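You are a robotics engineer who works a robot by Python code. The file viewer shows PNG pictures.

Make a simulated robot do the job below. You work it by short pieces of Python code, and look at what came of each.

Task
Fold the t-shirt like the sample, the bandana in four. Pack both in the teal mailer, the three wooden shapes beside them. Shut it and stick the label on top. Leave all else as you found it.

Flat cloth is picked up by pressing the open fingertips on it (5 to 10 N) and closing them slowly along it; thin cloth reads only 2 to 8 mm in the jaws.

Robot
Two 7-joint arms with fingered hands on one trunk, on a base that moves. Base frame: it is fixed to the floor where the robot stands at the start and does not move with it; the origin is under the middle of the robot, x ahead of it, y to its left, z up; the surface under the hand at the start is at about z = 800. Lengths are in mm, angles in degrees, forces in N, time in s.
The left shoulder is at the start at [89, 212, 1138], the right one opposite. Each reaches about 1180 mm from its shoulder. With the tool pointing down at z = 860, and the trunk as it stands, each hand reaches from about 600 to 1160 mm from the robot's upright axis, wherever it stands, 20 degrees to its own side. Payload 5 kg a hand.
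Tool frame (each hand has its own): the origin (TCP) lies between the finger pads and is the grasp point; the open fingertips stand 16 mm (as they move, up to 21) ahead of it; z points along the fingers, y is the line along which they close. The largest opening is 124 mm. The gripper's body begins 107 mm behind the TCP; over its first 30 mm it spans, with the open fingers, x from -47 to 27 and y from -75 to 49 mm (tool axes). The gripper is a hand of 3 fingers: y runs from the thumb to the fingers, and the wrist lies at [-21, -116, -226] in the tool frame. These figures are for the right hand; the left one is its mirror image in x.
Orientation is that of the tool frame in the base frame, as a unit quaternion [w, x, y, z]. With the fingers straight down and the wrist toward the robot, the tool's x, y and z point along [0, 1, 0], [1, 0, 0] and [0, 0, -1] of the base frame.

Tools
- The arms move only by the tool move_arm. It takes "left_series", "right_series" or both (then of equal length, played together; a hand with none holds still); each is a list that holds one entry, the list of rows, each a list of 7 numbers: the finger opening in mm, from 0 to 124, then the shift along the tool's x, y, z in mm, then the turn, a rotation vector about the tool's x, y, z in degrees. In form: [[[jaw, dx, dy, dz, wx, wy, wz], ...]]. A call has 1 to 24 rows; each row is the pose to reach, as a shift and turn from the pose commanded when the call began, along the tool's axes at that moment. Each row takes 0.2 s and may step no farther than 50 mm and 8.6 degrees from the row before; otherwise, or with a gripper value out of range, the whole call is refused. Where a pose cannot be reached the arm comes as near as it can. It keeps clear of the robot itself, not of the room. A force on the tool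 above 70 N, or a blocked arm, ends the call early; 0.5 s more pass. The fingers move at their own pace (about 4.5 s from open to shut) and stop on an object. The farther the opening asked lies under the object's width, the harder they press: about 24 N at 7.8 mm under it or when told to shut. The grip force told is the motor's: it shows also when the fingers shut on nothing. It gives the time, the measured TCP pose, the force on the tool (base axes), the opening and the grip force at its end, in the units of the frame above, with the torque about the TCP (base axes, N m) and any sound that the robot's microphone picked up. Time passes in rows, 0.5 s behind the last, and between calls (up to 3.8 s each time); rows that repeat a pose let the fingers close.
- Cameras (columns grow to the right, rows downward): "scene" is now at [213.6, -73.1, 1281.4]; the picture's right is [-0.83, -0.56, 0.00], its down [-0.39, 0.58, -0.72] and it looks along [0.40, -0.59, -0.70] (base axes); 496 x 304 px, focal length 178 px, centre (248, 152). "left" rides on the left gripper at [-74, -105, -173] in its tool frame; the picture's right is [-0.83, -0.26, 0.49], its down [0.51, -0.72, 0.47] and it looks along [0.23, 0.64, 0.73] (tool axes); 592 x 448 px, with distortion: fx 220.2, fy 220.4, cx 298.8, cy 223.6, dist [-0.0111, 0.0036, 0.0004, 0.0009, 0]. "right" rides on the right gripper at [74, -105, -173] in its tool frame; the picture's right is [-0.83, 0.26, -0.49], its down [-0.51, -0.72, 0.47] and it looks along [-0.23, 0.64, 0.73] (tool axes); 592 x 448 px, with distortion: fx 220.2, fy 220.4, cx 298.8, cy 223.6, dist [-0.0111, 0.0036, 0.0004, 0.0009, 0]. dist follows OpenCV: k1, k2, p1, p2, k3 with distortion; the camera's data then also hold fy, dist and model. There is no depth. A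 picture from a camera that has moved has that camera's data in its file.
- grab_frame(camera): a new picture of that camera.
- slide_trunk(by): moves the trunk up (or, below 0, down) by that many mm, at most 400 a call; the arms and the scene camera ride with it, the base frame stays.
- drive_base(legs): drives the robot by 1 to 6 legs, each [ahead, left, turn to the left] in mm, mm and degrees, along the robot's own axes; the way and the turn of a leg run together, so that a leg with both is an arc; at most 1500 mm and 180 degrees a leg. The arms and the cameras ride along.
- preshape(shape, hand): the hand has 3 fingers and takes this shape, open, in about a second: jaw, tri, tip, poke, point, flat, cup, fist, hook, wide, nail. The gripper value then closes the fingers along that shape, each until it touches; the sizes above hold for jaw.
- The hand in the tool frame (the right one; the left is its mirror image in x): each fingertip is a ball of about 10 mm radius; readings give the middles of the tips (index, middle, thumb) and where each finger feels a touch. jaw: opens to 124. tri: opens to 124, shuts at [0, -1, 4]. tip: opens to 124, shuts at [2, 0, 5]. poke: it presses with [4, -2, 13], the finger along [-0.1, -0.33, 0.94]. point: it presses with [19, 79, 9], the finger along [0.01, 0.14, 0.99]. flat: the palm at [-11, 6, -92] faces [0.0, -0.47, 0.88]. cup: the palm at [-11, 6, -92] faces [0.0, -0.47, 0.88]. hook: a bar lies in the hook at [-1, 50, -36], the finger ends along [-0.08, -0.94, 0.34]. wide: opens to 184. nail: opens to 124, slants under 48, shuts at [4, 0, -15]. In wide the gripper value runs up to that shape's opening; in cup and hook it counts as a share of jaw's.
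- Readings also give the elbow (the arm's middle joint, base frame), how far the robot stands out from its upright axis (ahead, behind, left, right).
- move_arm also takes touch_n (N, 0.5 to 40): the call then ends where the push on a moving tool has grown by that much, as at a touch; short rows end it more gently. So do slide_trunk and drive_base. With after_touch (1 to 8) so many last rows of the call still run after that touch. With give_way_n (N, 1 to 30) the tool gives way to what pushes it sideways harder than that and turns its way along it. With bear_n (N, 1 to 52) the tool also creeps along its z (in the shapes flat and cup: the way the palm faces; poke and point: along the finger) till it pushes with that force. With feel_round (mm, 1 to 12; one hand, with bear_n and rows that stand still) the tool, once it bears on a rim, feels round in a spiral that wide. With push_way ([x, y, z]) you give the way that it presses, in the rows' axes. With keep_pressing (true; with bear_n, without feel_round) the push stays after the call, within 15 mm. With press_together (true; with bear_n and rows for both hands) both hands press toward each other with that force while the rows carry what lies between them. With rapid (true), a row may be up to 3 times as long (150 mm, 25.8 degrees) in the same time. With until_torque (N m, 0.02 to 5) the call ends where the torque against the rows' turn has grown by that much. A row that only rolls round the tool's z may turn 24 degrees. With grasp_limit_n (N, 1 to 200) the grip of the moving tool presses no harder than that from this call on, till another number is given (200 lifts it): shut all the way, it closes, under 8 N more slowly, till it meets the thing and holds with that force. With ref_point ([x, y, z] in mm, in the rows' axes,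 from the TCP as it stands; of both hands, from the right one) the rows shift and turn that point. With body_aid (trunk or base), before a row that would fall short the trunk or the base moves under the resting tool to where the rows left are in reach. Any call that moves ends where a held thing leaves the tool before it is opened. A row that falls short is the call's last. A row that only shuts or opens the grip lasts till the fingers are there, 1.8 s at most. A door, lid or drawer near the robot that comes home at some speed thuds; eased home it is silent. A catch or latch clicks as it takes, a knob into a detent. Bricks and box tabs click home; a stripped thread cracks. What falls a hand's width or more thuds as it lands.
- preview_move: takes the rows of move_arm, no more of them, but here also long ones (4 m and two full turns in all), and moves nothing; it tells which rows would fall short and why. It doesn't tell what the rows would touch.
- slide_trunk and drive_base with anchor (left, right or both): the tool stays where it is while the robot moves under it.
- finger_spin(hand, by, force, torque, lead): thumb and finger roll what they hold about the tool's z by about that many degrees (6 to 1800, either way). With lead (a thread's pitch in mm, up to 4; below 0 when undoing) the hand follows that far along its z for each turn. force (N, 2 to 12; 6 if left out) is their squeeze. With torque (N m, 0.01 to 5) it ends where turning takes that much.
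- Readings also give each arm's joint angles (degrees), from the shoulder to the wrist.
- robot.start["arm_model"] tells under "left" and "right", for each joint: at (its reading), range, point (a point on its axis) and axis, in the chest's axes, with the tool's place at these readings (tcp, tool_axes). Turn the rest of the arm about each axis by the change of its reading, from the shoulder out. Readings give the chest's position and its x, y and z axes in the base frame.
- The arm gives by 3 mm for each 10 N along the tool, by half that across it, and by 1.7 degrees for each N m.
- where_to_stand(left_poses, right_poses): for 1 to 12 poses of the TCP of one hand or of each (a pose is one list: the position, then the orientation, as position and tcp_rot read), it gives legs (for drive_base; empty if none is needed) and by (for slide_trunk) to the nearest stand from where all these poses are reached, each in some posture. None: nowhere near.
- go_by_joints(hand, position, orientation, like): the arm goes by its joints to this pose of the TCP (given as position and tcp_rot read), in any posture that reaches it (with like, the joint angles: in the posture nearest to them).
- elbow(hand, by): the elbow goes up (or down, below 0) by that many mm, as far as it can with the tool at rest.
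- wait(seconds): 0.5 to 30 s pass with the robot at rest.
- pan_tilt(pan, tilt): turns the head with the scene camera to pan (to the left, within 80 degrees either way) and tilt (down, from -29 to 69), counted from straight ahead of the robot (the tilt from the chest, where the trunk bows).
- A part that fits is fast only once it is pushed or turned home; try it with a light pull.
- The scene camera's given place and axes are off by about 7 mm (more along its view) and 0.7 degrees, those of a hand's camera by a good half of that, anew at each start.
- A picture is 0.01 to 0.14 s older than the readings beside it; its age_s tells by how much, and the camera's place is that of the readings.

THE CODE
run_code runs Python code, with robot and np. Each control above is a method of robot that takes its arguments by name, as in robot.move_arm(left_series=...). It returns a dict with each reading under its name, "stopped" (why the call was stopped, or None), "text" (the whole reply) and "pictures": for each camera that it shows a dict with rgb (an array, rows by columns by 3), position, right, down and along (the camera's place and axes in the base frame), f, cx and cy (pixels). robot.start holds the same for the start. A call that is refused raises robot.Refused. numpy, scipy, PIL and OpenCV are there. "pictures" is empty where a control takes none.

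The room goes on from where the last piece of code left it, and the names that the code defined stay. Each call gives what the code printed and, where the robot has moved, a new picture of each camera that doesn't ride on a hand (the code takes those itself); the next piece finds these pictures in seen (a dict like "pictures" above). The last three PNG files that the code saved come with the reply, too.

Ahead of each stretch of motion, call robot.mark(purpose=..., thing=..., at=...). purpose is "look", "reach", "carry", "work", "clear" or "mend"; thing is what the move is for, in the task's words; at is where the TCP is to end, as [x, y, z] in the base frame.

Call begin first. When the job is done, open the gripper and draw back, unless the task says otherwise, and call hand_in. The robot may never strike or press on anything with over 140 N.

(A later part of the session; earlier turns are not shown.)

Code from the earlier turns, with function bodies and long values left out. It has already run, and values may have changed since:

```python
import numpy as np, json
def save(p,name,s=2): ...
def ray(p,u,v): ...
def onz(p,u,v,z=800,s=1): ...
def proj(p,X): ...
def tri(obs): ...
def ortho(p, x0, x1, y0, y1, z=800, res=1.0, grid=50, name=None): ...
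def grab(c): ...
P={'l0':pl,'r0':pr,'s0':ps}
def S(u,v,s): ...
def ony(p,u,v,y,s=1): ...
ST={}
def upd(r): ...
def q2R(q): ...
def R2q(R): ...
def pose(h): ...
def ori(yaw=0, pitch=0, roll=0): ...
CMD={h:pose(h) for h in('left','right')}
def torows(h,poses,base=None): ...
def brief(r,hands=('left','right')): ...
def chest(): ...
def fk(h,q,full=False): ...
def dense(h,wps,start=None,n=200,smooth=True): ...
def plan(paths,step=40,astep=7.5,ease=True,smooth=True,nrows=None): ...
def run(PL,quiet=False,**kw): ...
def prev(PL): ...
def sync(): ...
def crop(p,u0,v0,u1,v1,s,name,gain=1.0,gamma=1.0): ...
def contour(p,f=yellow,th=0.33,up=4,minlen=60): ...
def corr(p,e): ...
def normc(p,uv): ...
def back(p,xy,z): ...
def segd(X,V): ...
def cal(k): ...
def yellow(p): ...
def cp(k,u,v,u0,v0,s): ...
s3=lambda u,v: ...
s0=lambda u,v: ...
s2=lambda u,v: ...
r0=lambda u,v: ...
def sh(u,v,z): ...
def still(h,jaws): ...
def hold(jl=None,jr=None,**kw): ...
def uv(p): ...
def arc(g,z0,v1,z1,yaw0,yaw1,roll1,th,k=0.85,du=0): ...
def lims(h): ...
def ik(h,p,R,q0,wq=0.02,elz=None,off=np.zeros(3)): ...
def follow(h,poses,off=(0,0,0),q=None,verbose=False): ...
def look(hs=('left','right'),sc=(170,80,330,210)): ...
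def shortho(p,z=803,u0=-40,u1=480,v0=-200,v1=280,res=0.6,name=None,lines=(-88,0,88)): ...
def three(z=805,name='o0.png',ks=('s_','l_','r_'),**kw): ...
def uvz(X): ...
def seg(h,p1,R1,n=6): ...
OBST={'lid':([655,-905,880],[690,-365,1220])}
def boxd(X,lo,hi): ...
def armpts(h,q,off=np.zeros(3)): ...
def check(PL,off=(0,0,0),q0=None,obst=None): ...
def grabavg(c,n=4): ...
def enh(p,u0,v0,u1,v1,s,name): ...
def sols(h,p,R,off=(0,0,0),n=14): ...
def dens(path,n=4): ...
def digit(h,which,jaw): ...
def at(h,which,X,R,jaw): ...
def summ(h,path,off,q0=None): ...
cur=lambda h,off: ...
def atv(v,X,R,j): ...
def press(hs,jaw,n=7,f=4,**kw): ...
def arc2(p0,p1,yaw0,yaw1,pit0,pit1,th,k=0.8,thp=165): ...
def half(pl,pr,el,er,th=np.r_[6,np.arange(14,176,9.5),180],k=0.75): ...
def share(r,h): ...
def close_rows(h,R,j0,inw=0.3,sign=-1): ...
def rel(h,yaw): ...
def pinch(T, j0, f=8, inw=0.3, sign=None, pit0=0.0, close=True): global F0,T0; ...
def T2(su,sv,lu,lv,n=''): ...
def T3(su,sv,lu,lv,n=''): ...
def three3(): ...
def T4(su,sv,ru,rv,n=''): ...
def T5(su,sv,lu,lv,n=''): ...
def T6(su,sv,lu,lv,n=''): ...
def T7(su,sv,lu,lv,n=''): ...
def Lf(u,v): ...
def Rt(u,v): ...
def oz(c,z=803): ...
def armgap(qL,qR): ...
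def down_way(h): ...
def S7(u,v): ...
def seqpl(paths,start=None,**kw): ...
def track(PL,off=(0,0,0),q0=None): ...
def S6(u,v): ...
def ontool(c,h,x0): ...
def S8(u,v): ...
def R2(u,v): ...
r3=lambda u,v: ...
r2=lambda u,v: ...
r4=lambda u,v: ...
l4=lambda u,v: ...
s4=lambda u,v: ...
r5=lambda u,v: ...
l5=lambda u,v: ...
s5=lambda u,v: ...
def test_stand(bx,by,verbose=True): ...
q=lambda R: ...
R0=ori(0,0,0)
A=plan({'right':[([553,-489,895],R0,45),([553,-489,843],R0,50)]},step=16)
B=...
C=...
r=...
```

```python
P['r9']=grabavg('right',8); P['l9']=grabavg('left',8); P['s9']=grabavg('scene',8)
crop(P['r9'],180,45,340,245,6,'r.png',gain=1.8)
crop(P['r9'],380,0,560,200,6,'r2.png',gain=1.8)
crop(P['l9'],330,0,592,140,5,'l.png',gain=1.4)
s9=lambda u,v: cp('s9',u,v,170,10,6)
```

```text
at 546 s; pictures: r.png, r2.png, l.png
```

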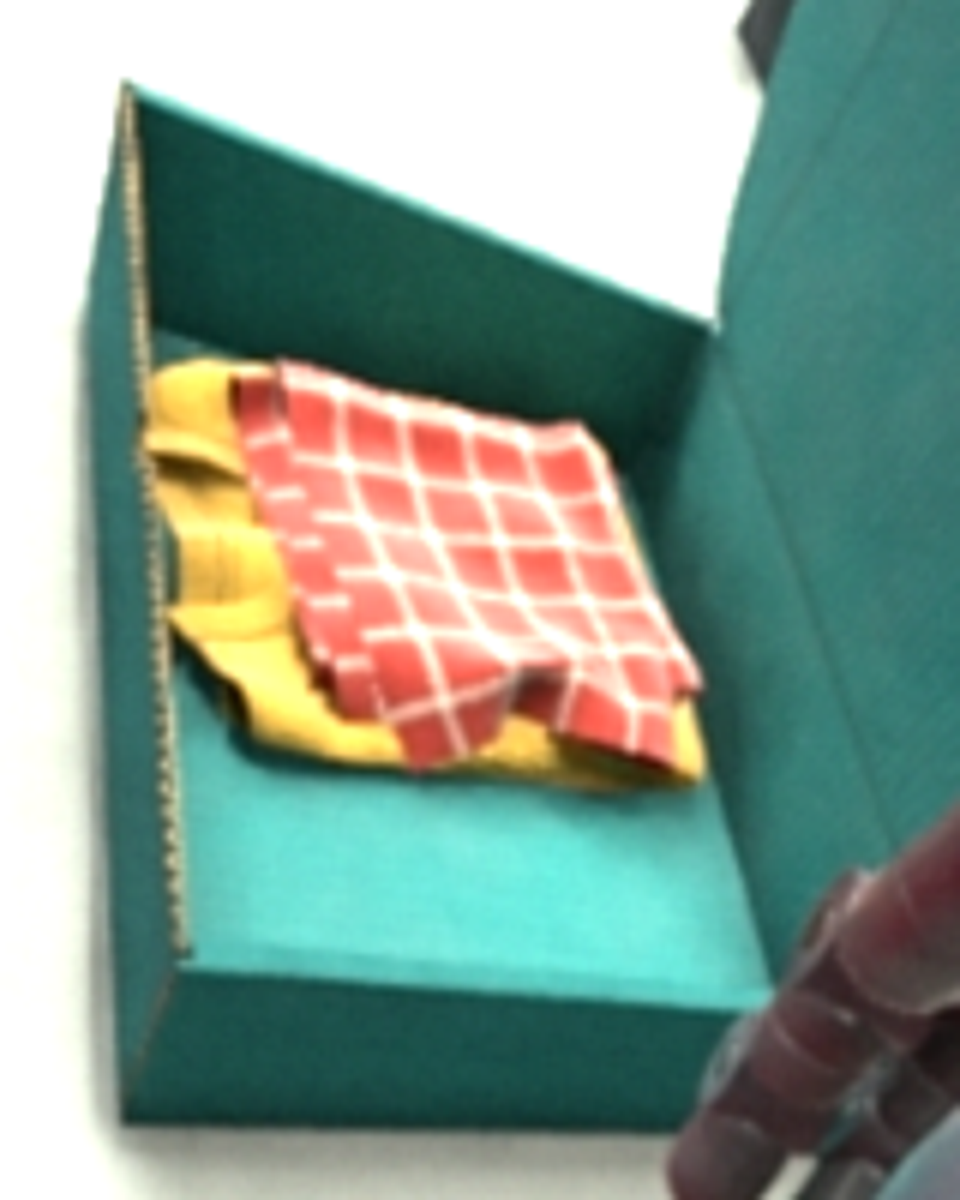

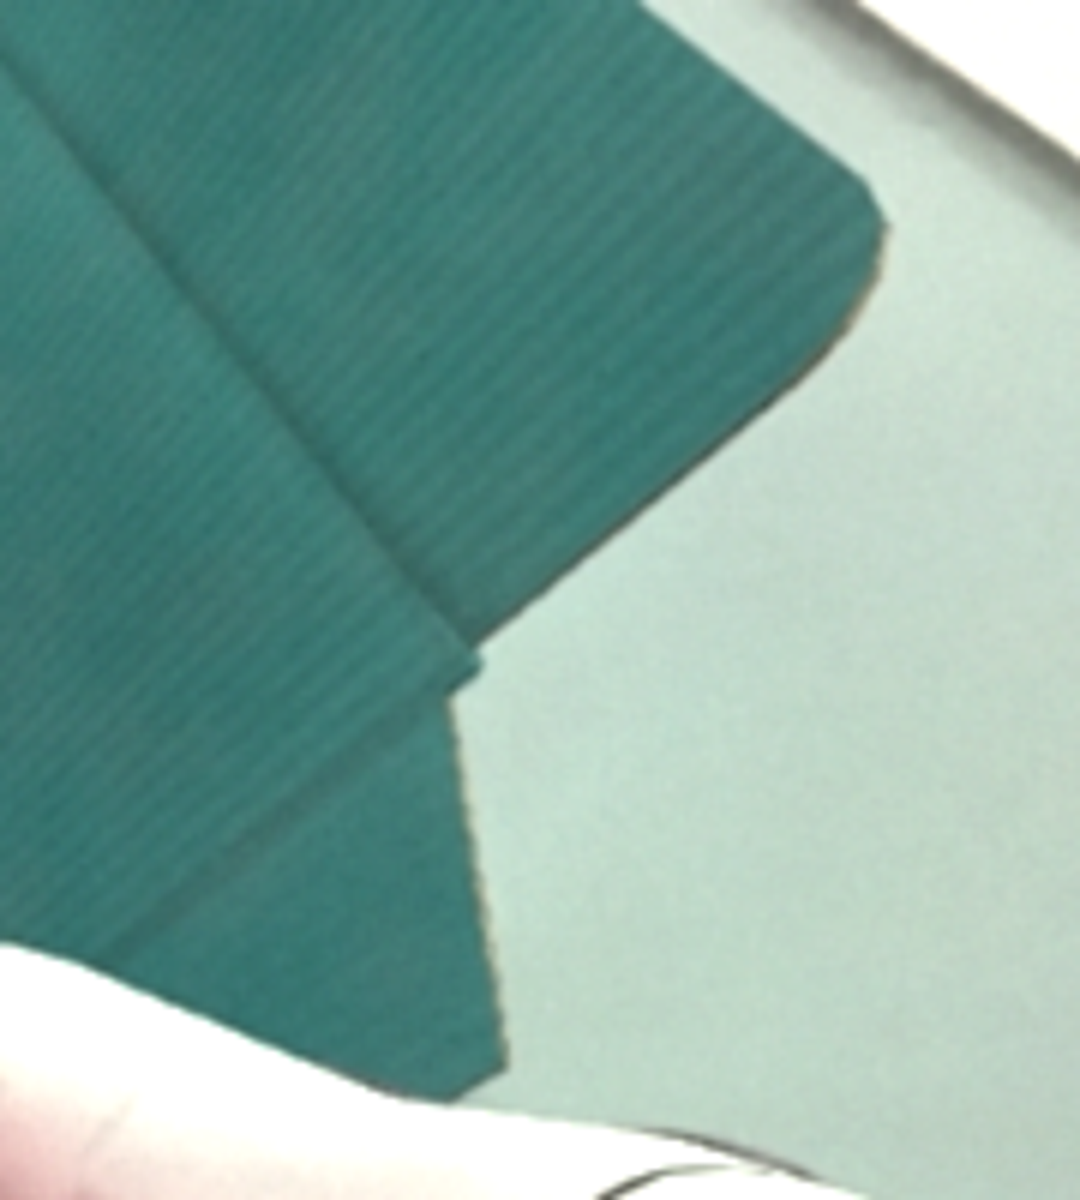

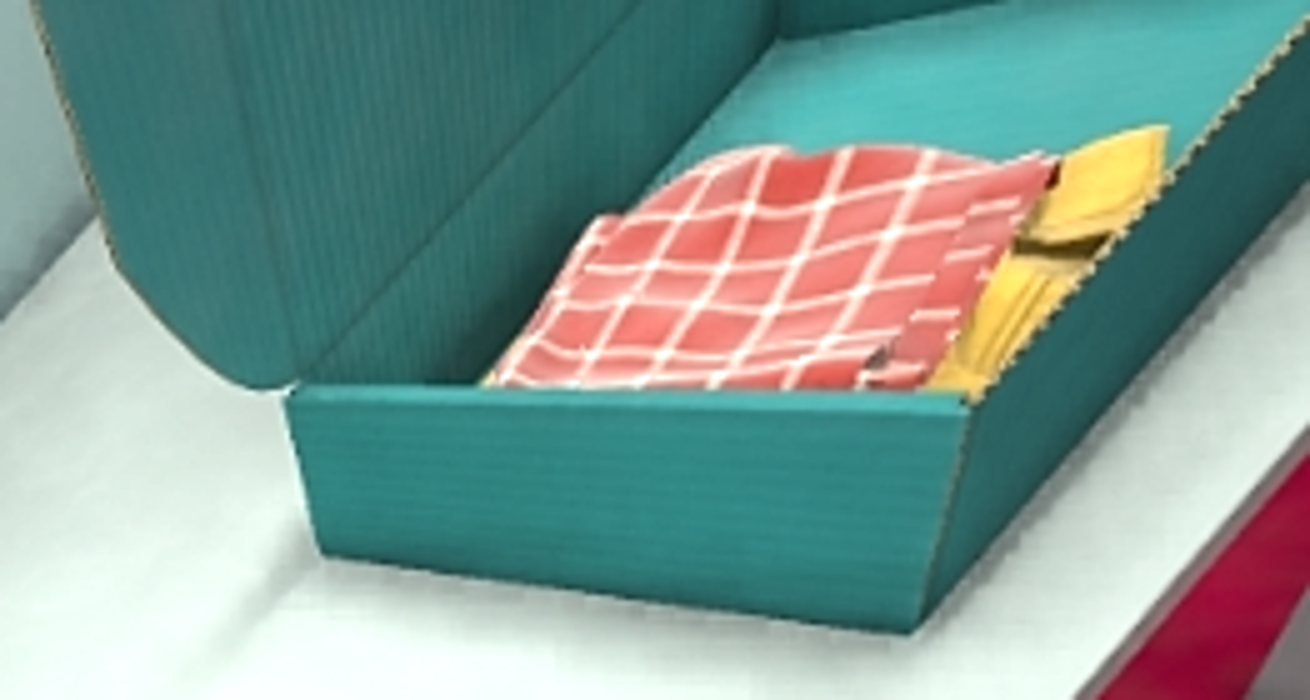

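```python
ra=lambda u,v: cp('r9',u,v,180,45,6); rb=lambda u,v: cp('r9',u,v,380,0,6); la=lambda u,v: cp('l9',u,v,330,0,5)
pts={'FLtop':[s9(157,852),ra(123,80),la(968,416)],'FRtop':[s9(818,846),ra(175,965)],'BLtop':[s9(218,620),ra(712,322),la(285,400)],
'FLbot':[s9(183,960),la(912,636),ra(88,300)],'FRbot':[s9(792,947),ra(120,1128)],'BRfloor':[s9(697,714),la(778,42)],
'lidTR':[s9(778,247),rb(483,662)],'flapR0':[s9(773,245),rb(470,648)],'wingRtop':[s9(896,310),rb(508,1068)],'wingR0':[s9(778,257),rb(450,697)],'wingLbend':[s9(92,480),la(115,265)]}
for k,o in pts.items():
    X,e=tri(o); print(k,X,np.round(e,1), [np.round(tri([o[0],x])[0],1).tolist() for x in o[1:]] if len(o)>2 else '')
print('scene on z889',[oz(s9(*a),889) for a in [(157,852),(818,846),(218,620),(727,616)]])
print('scene on z803',[oz(s9(*a),803) for a in [(697,714),(738,840),(222,848),(248,718)]])
print('right z889',[oz(ra(*a),889) for a in [(123,80),(175,965),(712,322),(750,1015)]])
print('right shirt edge',[oz(ra(*a),815) for a in [(250,745),(400,770),(600,785),(705,785)]])
```

```text
FLtop [ 415.8 -418.5  891.6] [2.4 3.7 2.3] [[415.9, -419.9, 893.2], [415.5, -419.9, 889.1]]
FRtop [ 399.8 -793.8  891.6] [3.1 3.1] 
BLtop [ 669.1 -426.5  892.5] [2.7 4.3 2.5] [[667.5, -428.5, 894.9], [670.5, -427.9, 889.1]]
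FLbot [ 415.6 -418.5  803.8] [3.4 1.8 5. ] [[414.1, -419.9, 801.4], [416.8, -418.2, 803.6]]
FRbot [ 400.4 -796.1  807. ] [4.2 4.2] 
BRfloor [ 649.4 -795.7  807.1] [1.7 1.7] 
lidTR [ 647.9 -792.8 1140.9] [3. 3.] 
flapR0 [ 646.7 -789.1 1141.6] [2.2 2.2] 
wingRtop [ 643.5 -871.5 1106.3] [2.1 2.1] 
wingR0 [ 648.8 -794.1 1134.3] [1.9 1.9] 
wingLbend [ 673.9 -360.2  996.7] [0.6 0.6] 
scene on z889 [array([ 416.7, -420. ,  889. ]), array([ 398.8, -795.9,  889. ]), array([ 671.5, -427.9,  889. ]), array([ 656. , -807.2,  889. ])]
scene on z803 [array([ 652.3, -796.7,  803. ]), array([ 500.8, -791.1,  803. ]), array([ 514.3, -433.9,  803. ]), array([ 667.8, -438.9,  803. ])]
right z889 [array([ 419.6, -406.4,  889. ]), array([ 403.1, -789.7,  889. ]), array([ 679.7, -410.8,  889. ]), array([ 572.8, -796.7,  889. ])]
right shirt edge [array([ 455.3, -649.6,  815. ]), array([ 509.4, -651. ,  815. ]), array([ 596.1, -643.5,  815. ]), array([ 650.8, -634.2,  815. ])]
at 546 s; pictures: none, as the robot has not moved
```

```python
OBST.clear()
OBST.update({'lid':([646,-800,880],[672,-432,1225]),'wingL':([660,-440,890],[680,-355,1135]),'wingR':([640,-876,890],[660,-795,1135]),'front':([398,-796,800],[418,-419,891]),'rwall':([400,-807,800],[655,-785,891]),'lwall':([414,-438,800],[670,-418,891]),'disp':([925,50,800],[1080,190,885])})
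off=np.array([163,261.4,0])
print(check({'right':[CMD['right']+(50,)]},off=off))
robot.mark(purpose='reach',thing='wooden shapes',at=[581,278,1030])
r=upd(robot.drive_base(legs=[[164,260.5,0]],anchor='right')); brief(r); sync(); print(r['robot x, y, heading'],r['chest position'])
P['l10']=grabavg('left',4); P['s10']=grabavg('scene',4)
save(P['l10'],'l.png'); save(P['s10'],'s.png',3)
```

```text
right ik err 0.0 margin 36.7 table (265, 13, 0) {'lid': (185, 13, 0), 'wingL': (485, 13, 0), 'wingR': (149, 13, 0), 'front': (212, 13, 0), 'rwall': (202, 13, 0), 'lwall': (490, 13, 0), 'disp': (1061, 13, 0)} q [110.5  95.2 -67.7  93.1 122.4 -78.3 -56.9] elbow [ -33.9 -992.1 1154.1]
True
t 553.1 stopped: None
  left [578.9, 280.8, 1030.6] F [0.0, -0.1, 0.1] open 58.8 grip 0.0 J [111.8, 82.1, -62.6, 92.8, 98.4, -70.0, -15.2] elb [56.9, 383.0, 1135.1]
  right [451.2, -927.6, 999.8] F [0.0, 0.1, 0.4] open 49.6 grip 0.0 J [103.5, 95.4, -61.6, 92.9, 123.2, -77.5, -57.5] elb [-34.0, -990.1, 1158.8]
  > stops so far: 1
[-122.0, -301.1, 0.5] [-51.2, -299.1, 1149.7]
at 553 s; pictures: scene, l.png, s.png
```

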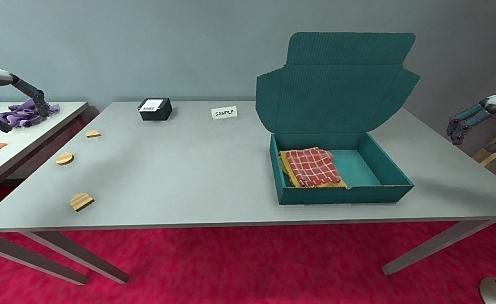

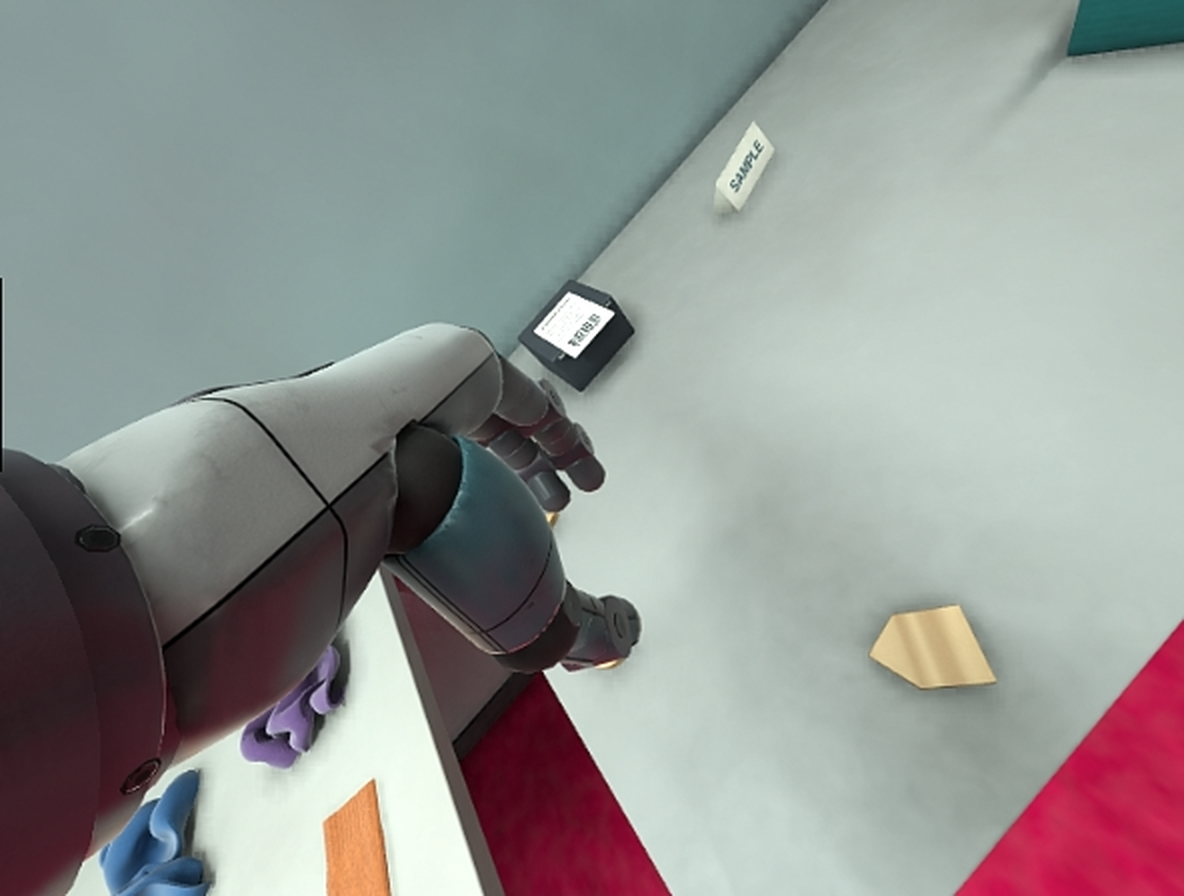

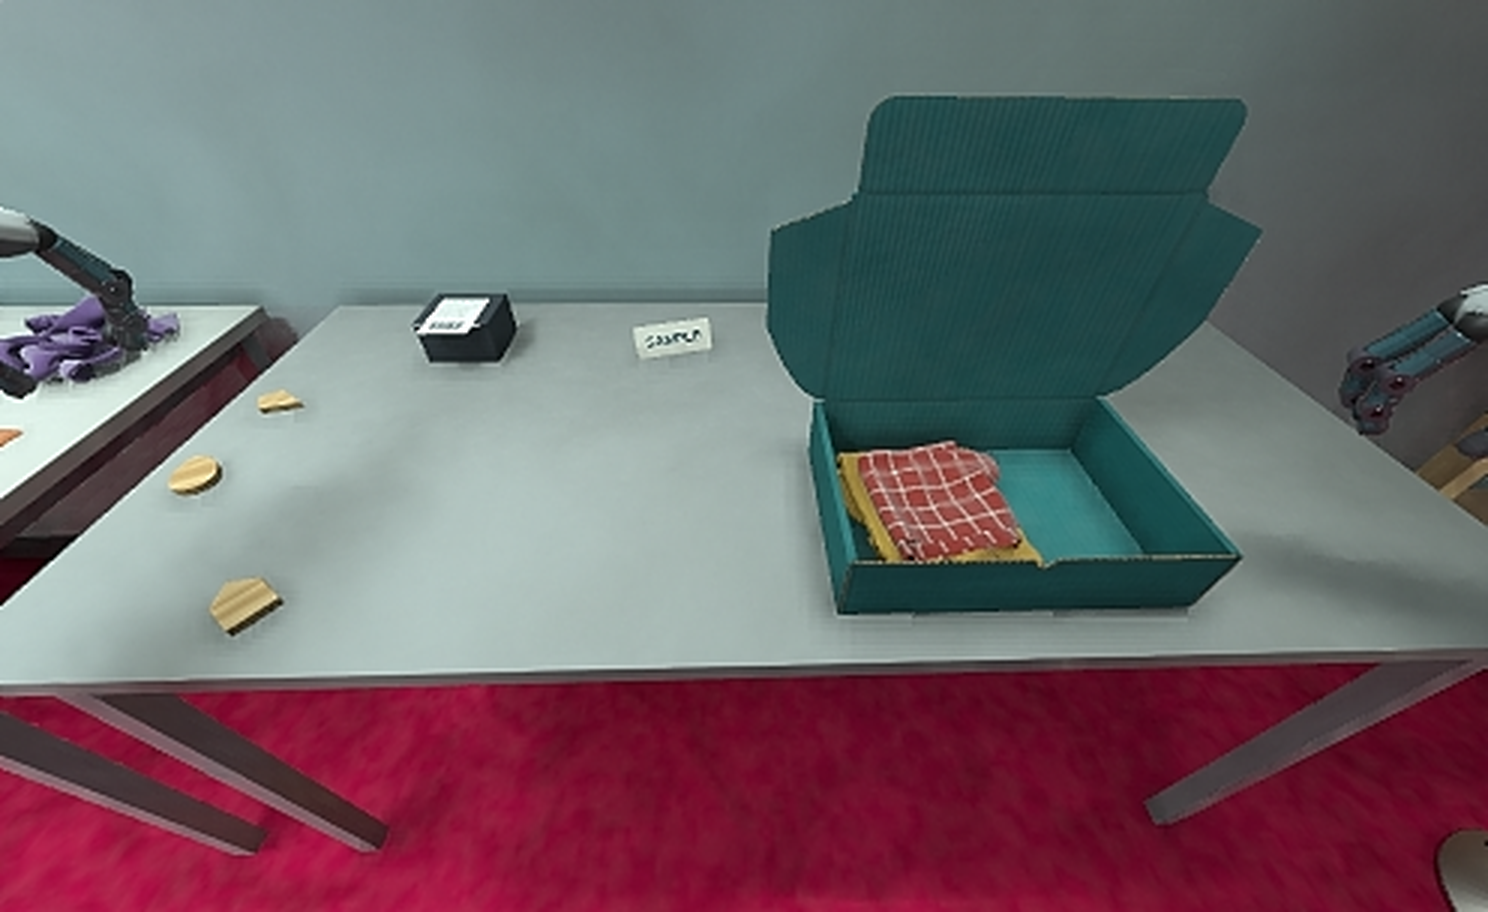

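```python
robot.mark(purpose='reach',thing='wooden shape (trapezoid)',at=[810,352,818])
PL=plan({'left':[([775,345,930],ori(8),60),([806,351,868],ori(14),60)]},step=40)
print(check(PL))
r=run(PL)
P['l11']=grabavg('left',4)
save(P['l11'],'l.png')
ortho(cal('l11'),740,880,280,420,z=812,res=0.15,grid=10,name='o.png');
print(r['left_fingertips'])
```

```text
left ik err 0.0 margin 45.1 table (133, 13, 8) {'lid': (651, 11, 8), 'wingL': (573, 11, 8), 'wingR': (979, 0, 8), 'front': (570, 0, 8), 'rwall': (894, 0, 8), 'lwall': (576, 0, 8), 'disp': (183, 13, 8)} q [109.7  56.1 -70.2  56.5  70.3 -56.5  14.6] elbow [ 248.4  294.2 1080.2]
True
t 555.3 stopped: None
  left [805.7, 351.5, 867.8] F [0.0, -0.4, 0.3] open 58.8 grip 0.0 J [108.7, 55.9, -68.2, 56.3, 69.7, -57.0, 13.7] elb [248.9, 294.1, 1075.9]
  > left joints allow a turn about the tool's z of: [40.0, -90.0]
  > stops so far: 1
[[-8.7, 39.8, 4.7], [14.6, 39.1, 5.4], [0.5, -40.9, 2.9]]
at 555 s; pictures: scene, l.png, o.png
```

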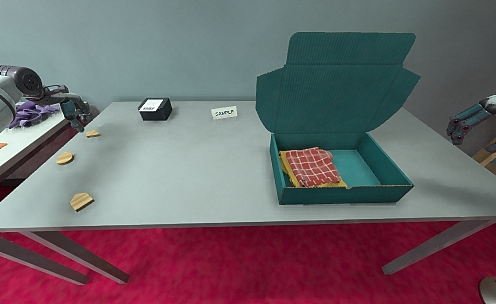

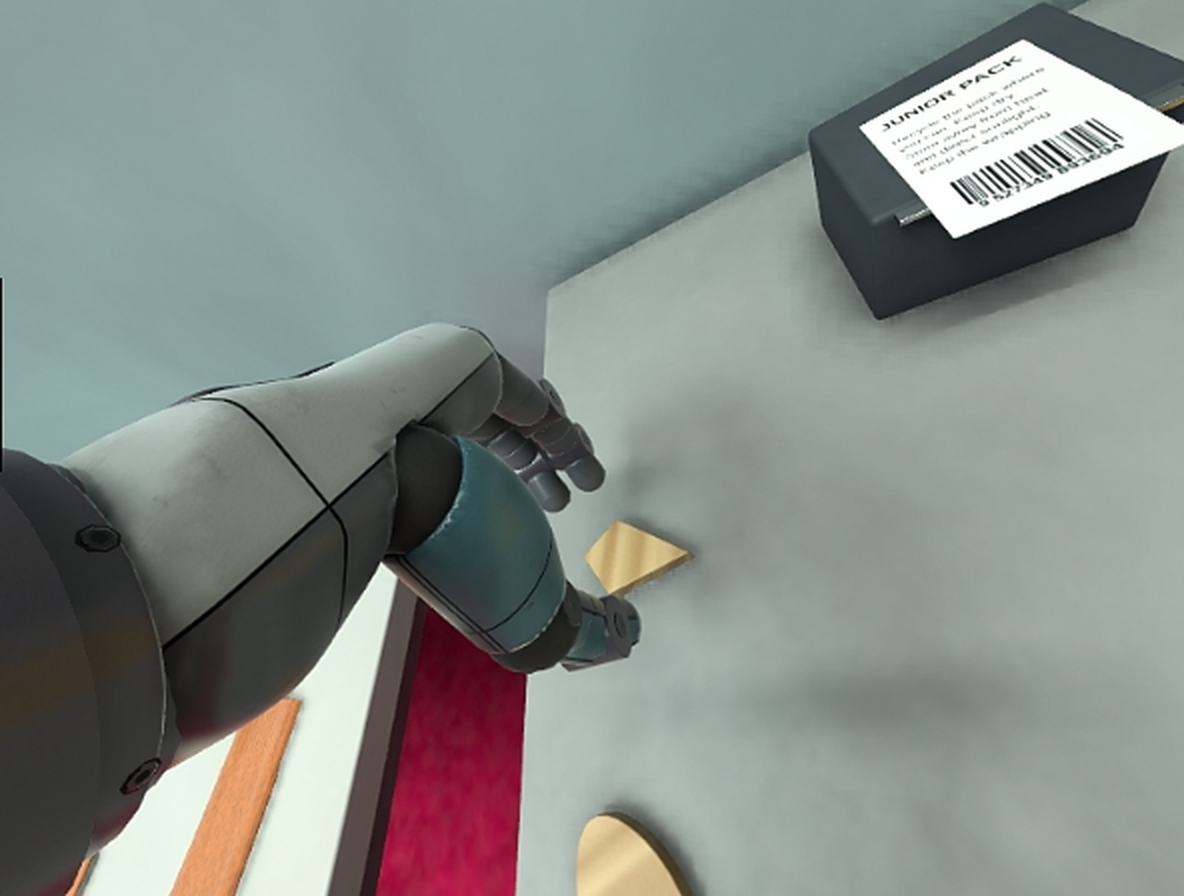

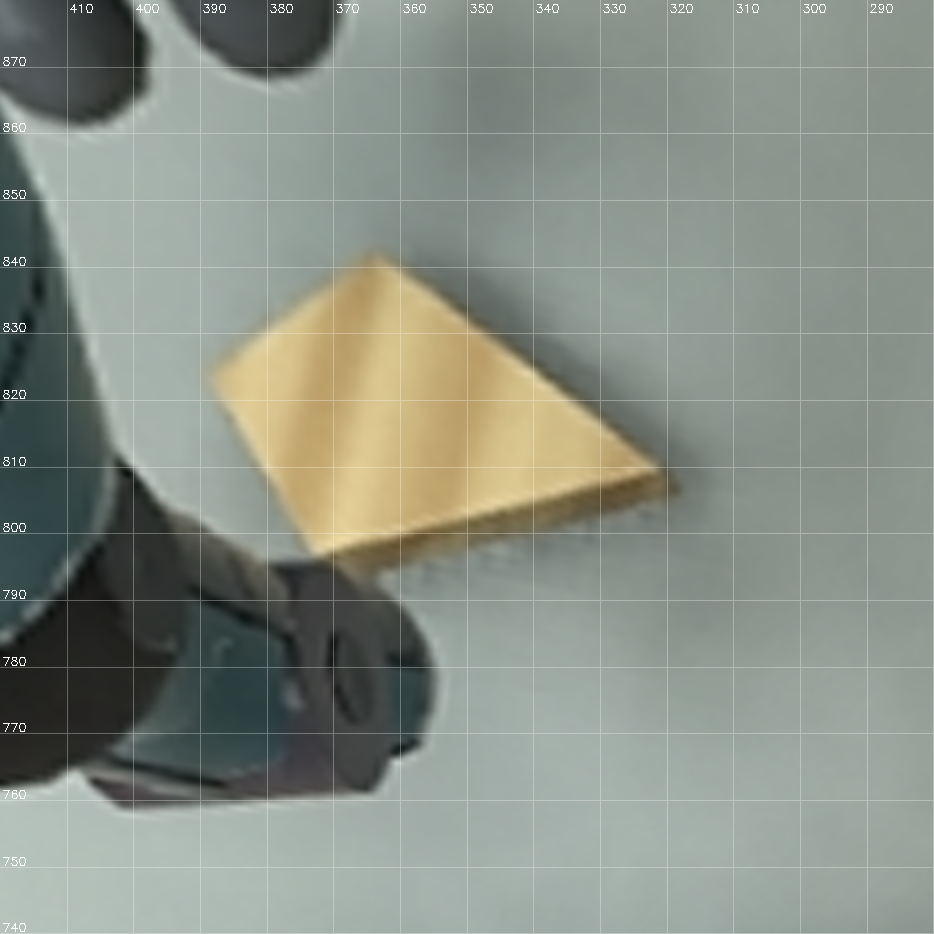

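```python
def pick_shape(xy,yaw,j0,jc,zt=806,pit=1.5):
    R=ori(yaw,pit,0)
    A=plan({'left':[([xy[0],xy[1],838],R,j0),([xy[0],xy[1],826],R,j0)]},step=15)
    r=run(A,quiet=True)
    r=run(plan({'left':[([xy[0],xy[1],zt],R,j0)]},step=4,ease=False),touch_n=2.5)
    z=pose('left')[0][2]
    p=np.array([xy[0],xy[1],z+1.2])
    r=run({'left':[(p,R,j0),(p,R,jc),(p,R,jc),(p,R,jc)]},grasp_limit_n=10)
    print(r.get('left_touch'),r['left_fingertips'])
    return r,z
r,zk=pick_shape((818.9,356.8),10,56,20)
P['l12']=grabavg('left',3); crop(P['l12'],230,180,390,350,6,'l.png',gain=1.2)
```

```text
t 558.4 stopped: stopped in row 6 (left hand): the force on the tool changed by as much as was asked; the commanded pose now lies on the row's line, as far along as the tool got
  left [818.9, 357.2, 812.6] F [0.1, -0.2, 0.5] open 56.8 grip 0.0 J [105.5, 53.5, -68.5, 50.6, 73.4, -50.3, 6.5] elb [260.0, 281.0, 1053.8]
  > left joints allow a turn about the tool's z of: [30.0, -90.0]
  > stops so far: 1
  > stopped in row 6 (left hand): the force on the tool changed by as much as was asked; the commanded pose now lies on the row's line, as far along as the tool got
t 560.4 stopped: None
  left [818.6, 357.0, 814.4] F [0.2, -0.3, 1.9] open 27.7 grip 9.8 J [105.6, 53.5, -68.3, 50.7, 73.8, -50.4, 5.8] elb [260.0, 281.0, 1053.8]
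  > left_touch: [[-3.6, 16.1, 7.9], [12.1, 18.7, 7.6], [1.3, -20.6, 7.0]]
  > left joints allow a turn about the tool's z of: [30.0, -90.0]
  > stops so far: 1
[[-3.6, 16.1, 7.9], [12.1, 18.7, 7.6], [1.3, -20.6, 7.0]] [[-7.8, 20.7, 4.7], [16.6, 25.0, 5.0], [0.0, -27.5, 3.7]]
at 560 s; pictures: scene, l.png
```

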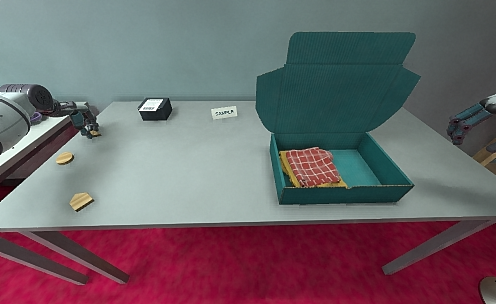

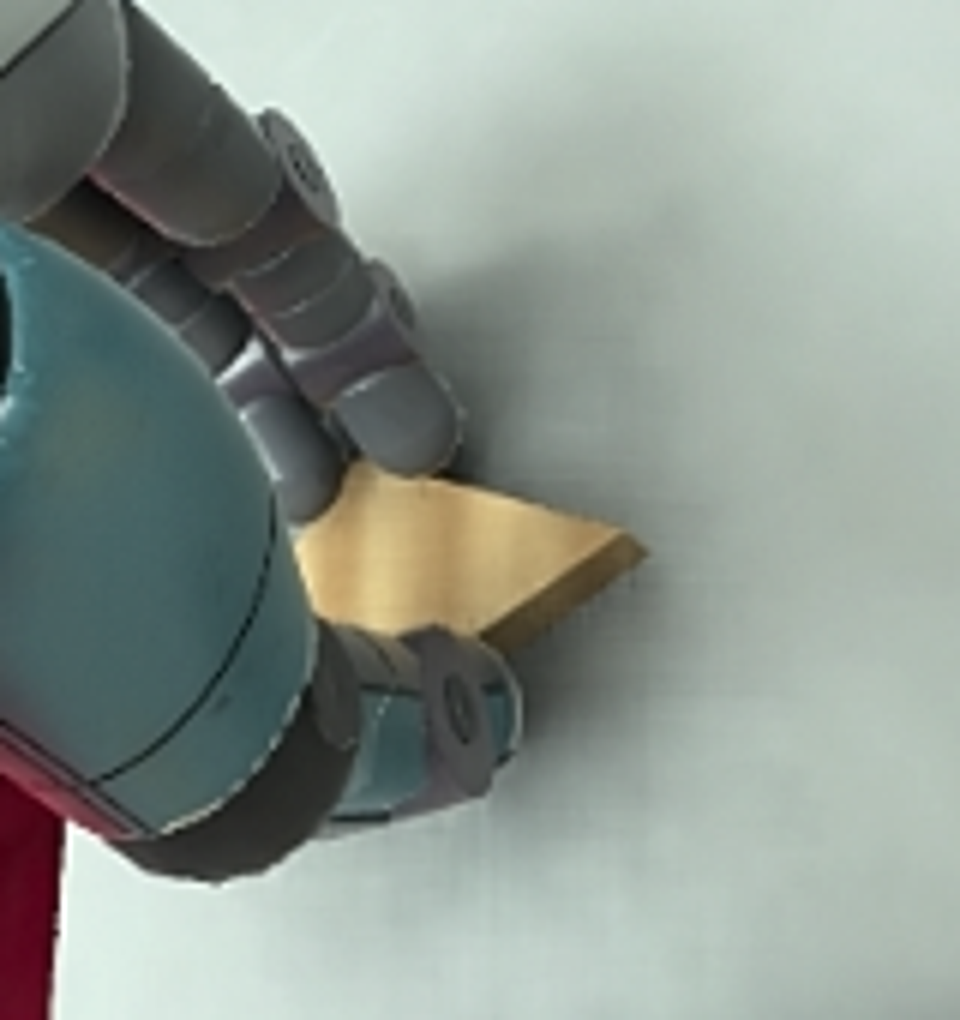

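```python
OBST['box']=([398,-807,800],[670,-418,891])
def carry_plan(xy,yaw,roll,jaw,via):
    p,R=CMD['left']
    A={'left':[(p+[0,0,d],R,jaw) for d in (4,12,26)]}
    W=via+[([min(xy[0],535),-560,945],ori(yaw+6,0,roll*0.5),jaw),([xy[0]-12,xy[1]+6,915],ori(yaw,1.5,roll),jaw),([xy[0],xy[1],865],ori(yaw,1.5,roll),jaw)]
    B=seqpl({'left':W},start={'left':A['left'][-1]},step=46)
    return {'left':A['left']+B['left']}
PL=carry_plan((603,-718),-90,11,20,[([770,310,900],ori(0),20),([560,-150,950],ori(-55),20)])
del OBST['box']
print(len(PL['left']),check(PL))
qR=ST['right_joint angles']
g,qq=track({'left':PL['left'],'right':[CMD['right']+(50,)]*len(PL['left'])}); print(g)
for p,R,j in PL['left'][::3]: print(p)
```

```text
left ik err 0.0 margin 15.0 table (83, 13, 0) {'lid': (3, 8, 30), 'wingL': (47, 6, 30), 'wingR': (48, 13, 30), 'front': (128, 10, 30), 'rwall': (55, 13, 30), 'lwall': (105, 6, 30), 'disp': (168, 13, 0)} q [111.7  -8.  -79.8  68.3  76.5 -56.6 -20.3] elbow [ 424.5 -183.7 1047.5]
31 False
173.0930083531205
[818.9 356.8 817.8]
[805.8 346.  858.4]
[729.3 253.8 915.2]
[659.2 137.  934.3]
[602.   12.4 945.1]
[ 564.3 -119.6  949.8]
[ 549.6 -256.4  949.7]
[ 539.9 -393.7  948.3]
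[ 535.2 -531.2  945.7]
[ 562.6 -663.9  934.5]
[ 603. -718.  865.]
at 560 s; pictures: none, as the robot has not moved
```

```python
PL=carry_plan((600,-718),-88,14,20,[([770,310,900],ori(0),20),([560,-150,950],ori(-55),20)])
ok=check(PL)
if ok:
    robot.mark(purpose='carry',thing='wooden shape (kite)',at=[600,-718,826])
    r=run({'left':PL['left'][:8]})
    print(r.get('left_touch'))
    if not r['stopped'] and r['left_opening']>24:
        r=run({'left':PL['left'][8:]})
        print(r.get('left_touch'))
P['l13']=grabavg('left',3); P['r13']=grabavg('right',3); save(P['l13'],'l.png'); crop(P['r13'],180,45,380,245,5,'r.png',gain=1.6)
```

```text
left ik err 0.0 margin 15.8 table (83, 13, 0) {'lid': (22, 8, 30), 'wingL': (58, 6, 30), 'wingR': (52, 13, 30), 'front': (115, 10, 30), 'rwall': (54, 13, 30), 'lwall': (105, 6, 30), 'disp': (168, 13, 0)} q [112.1  -7.2 -81.4  71.7  71.4 -55.4 -14.6] elbow [ 426.3 -177.3 1050.1]
t 562.5 stopped: None
  left [703.8, 216.2, 923.2] F [0.3, -0.3, -0.2] open 24.4 grip 10.0 J [106.8, 68.0, -66.0, 85.8, 81.8, -60.6, 1.5] elb [164.2, 346.1, 1091.0]
  > left_touch: [[-3.8, 18.1, 14.7], [10.1, 21.2, 17.4], [0.5, -16.9, 5.2]]
  > left joints allow a turn about the tool's z of: [100.0, -190.0]
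  > stops so far: 1
[[-3.8, 18.1, 14.7], [10.1, 21.2, 17.4], [0.5, -16.9, 5.2]]
t 567.6 stopped: None
  left [594.7, -717.0, 863.2] F [0.4, 0.0, -0.1] open 25.2 grip 10.2 J [116.6, -6.6, -87.5, 72.4, 76.5, -51.1, -12.6] elb [432.0, -172.9, 1080.9]
  > left_touch: [[-3.4, 17.9, 14.3], [11.3, 21.8, 17.4], [1.3, -16.3, 4.8]]
  > left joints allow a turn about the tool's z of: [50.0, -110.0]
  > stops so far: 1
[[-3.4, 17.9, 14.3], [11.3, 21.8, 17.4], [1.3, -16.3, 4.8]]
at 568 s; pictures: scene, l.png, r.png
```

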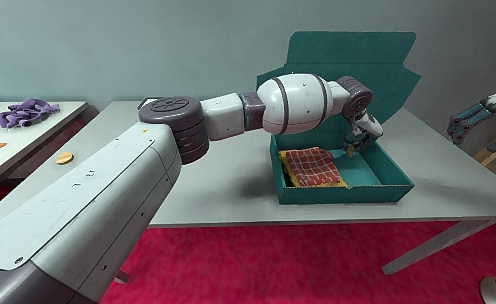

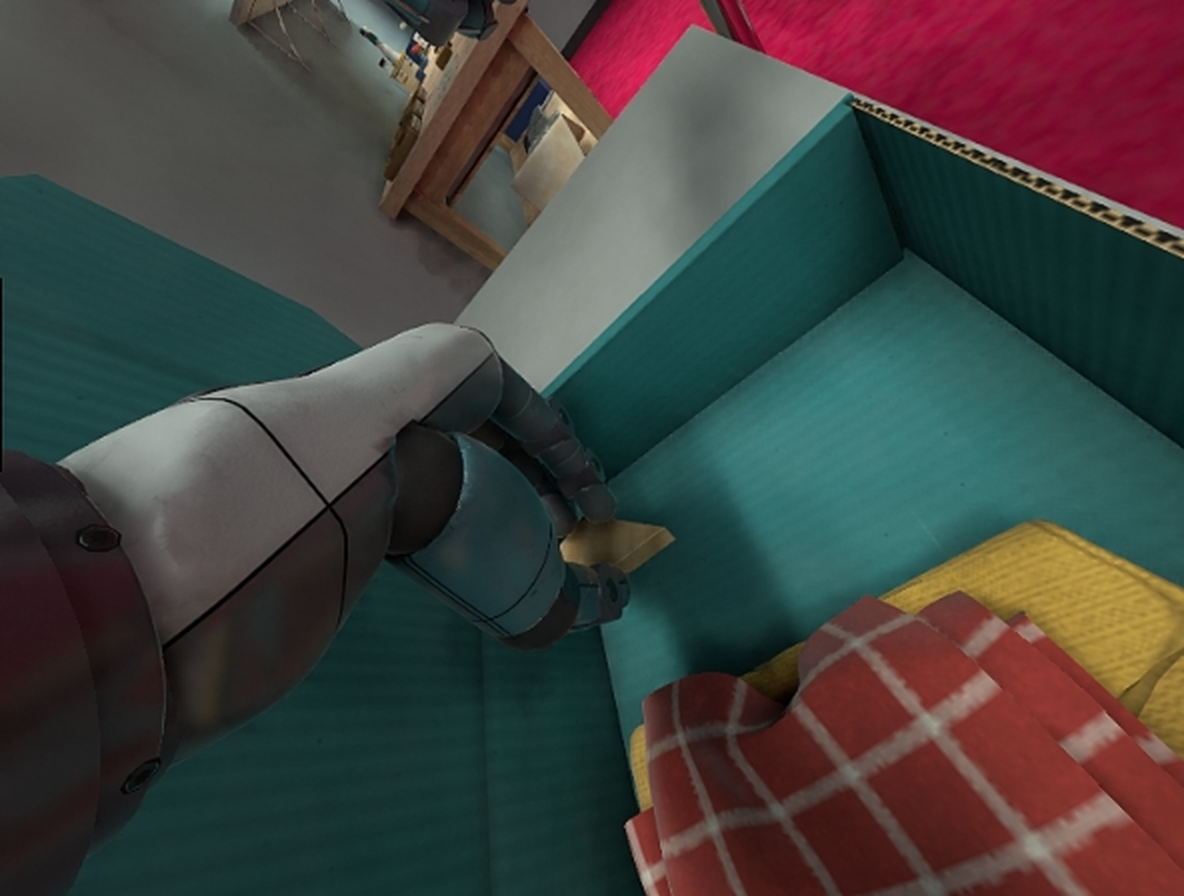

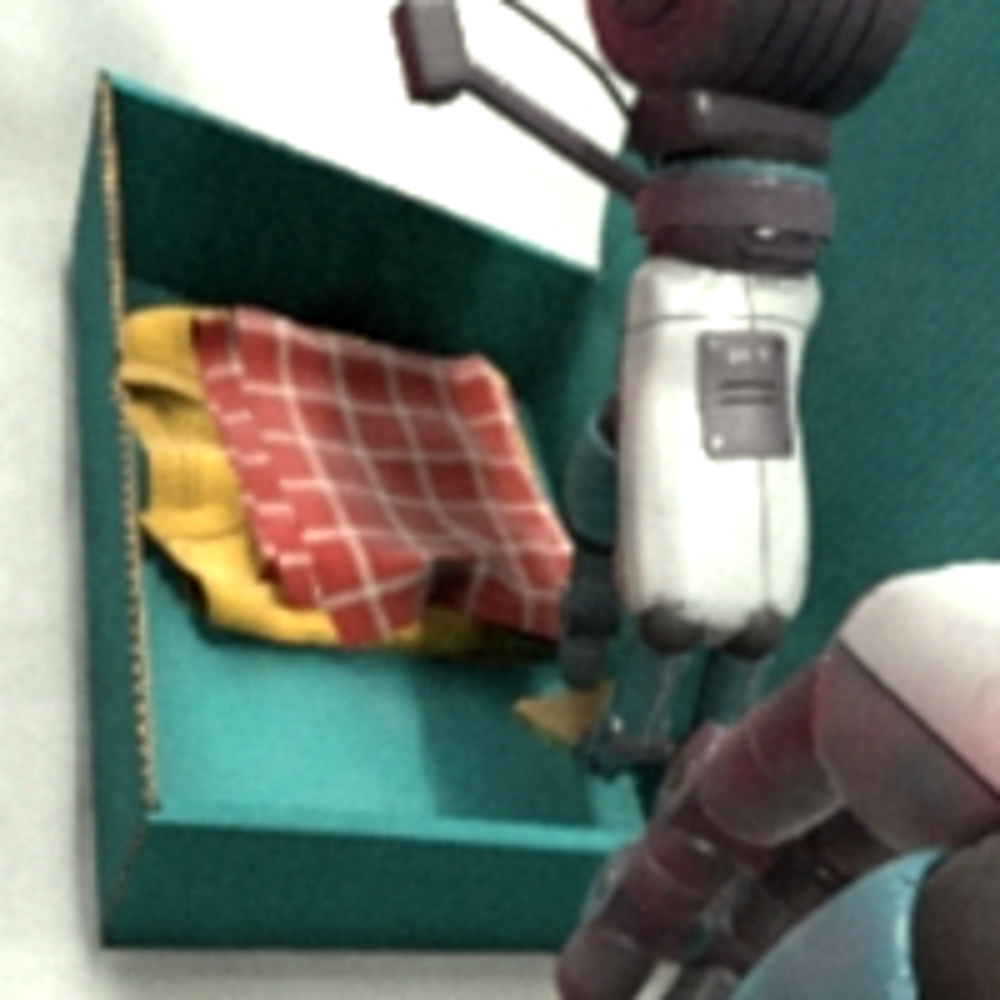

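```python
p,R=CMD['left']
r=run(plan({'left':[([600,-718,845],R,20),([600,-718,822],R,20)]},step=6,ease=False),touch_n=1.5)
print(r.get('left_touch'),r['left_fingertips'])
P['l14']=grabavg('left',2); crop(P['l14'],230,180,390,350,5,'l.png',gain=1.6)
```

```text
t 570.0 stopped: stopped in row 8 (left hand): the force on the tool changed by as much as was asked; the commanded pose now lies on the row's line, as far along as the tool got
  left [594.3, -716.6, 823.2] F [0.5, -0.1, 0.9] open 25.5 grip 9.5 J [114.1, -6.6, -89.2, 71.7, 74.7, -48.7, -12.8] elb [429.0, -173.0, 1060.0]
  > left_touch: [[-4.1, 17.7, 14.0], [10.6, 20.5, 17.1], [-0.1, -16.8, 5.9]]
  > left joints allow a turn about the tool's z of: [50.0, -110.0]
  > stops so far: 1
  > stopped in row 8 (left hand): the force on the tool changed by as much as was asked; the commanded pose now lies on the row's line, as far along as the tool got
[[-4.1, 17.7, 14.0], [10.6, 20.5, 17.1], [-0.1, -16.8, 5.9]] [[-9.1, 17.8, 4.0], [16.2, 24.1, 5.5], [-1.7, -24.8, 2.8]]
at 570 s; pictures: scene, l.png
```

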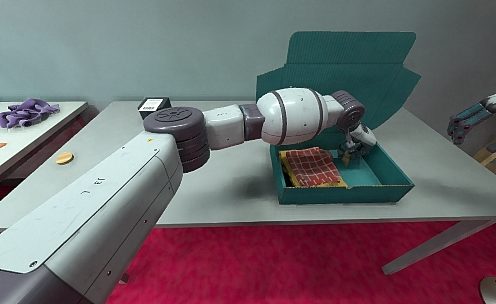

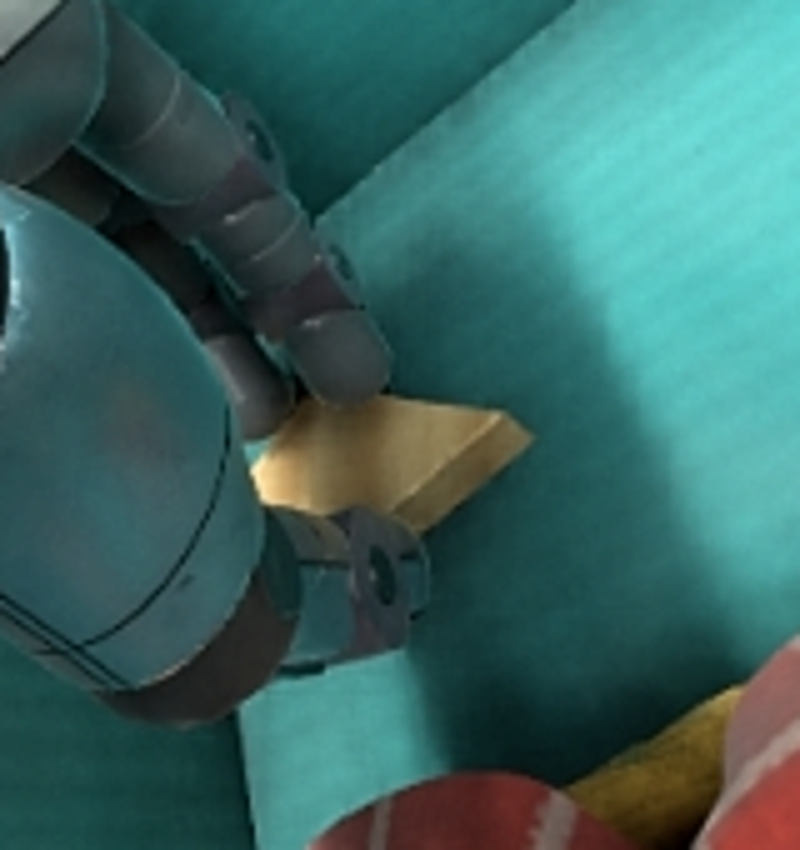

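```python
p,R=CMD['left']
robot.mark(purpose='clear',thing='wooden shape (kite)',at=[560,-690,930])
A=[(p,R,44),(p+[0,0,8],R,44),(p+[-3,0,30],R,44)]
B=seqpl({'left':[([575,-712,905],ori(-88,1,12),44),([530,-600,950],ori(-86,0,4),50),([540,-150,960],ori(-72),66),([640,335,915],ori(-62),68),([660,371,868],ori(-60),68)]},start={'left':A[-1]},step=47)
PL={'left':A+B['left']}
print(len(PL['left']),check(PL))
r=run({'left':PL['left'][:8]})
P['l15']=grab('left'); P['r15']=grabavg('right',2)
robot.mark(purpose='reach',thing='wooden shape (oval)',at=[660,371,814])
r=run({'left':PL['left'][8:]})
P['l16']=grabavg('left',4); P['r16']=grabavg('right',3)
crop(P['r16'],180,45,380,245,5,'r.png',gain=1.6)
ortho(cal('l16'),600,730,310,440,z=808,res=0.15,grid=10,name='o.png');
```

```text
left ik err 0.0 margin 16.3 table (87, 13, 0) {'lid': (26, 8, 0), 'wingL': (60, 6, 0), 'wingR': (57, 13, 0), 'front': (78, 10, 0), 'rwall': (26, 13, 0), 'lwall': (82, 6, 0), 'disp': (281, 13, 29)} q [110.4  62.4 -71.1  47.9 116.9 -82.7 -78.3] elbow [ 206.6  324.1 1090.6]
30 True
t 573.3 stopped: None
  left [529.8, -576.9, 951.0] F [0.1, -0.1, 0.0] open 50.4 grip 0.1 J [121.7, 10.5, -82.7, 94.8, 86.2, -60.0, -2.9] elb [440.0, -30.0, 1123.9]
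  > left joints allow a turn about the tool's z of: [160.0, -180.0]
  > stops so far: 1
t 579.0 stopped: None
  left [661.8, 370.5, 867.2] F [0.1, -0.1, 0.6] open 66.6 grip 0.0 J [110.8, 62.5, -72.6, 47.8, 118.2, -81.9, -78.8] elb [205.9, 323.7, 1093.1]
  > left joints allow a turn about the tool's z of: [30.0, -230.0]
  > stops so far: 1
at 579 s; pictures: scene, r.png, o.png
```

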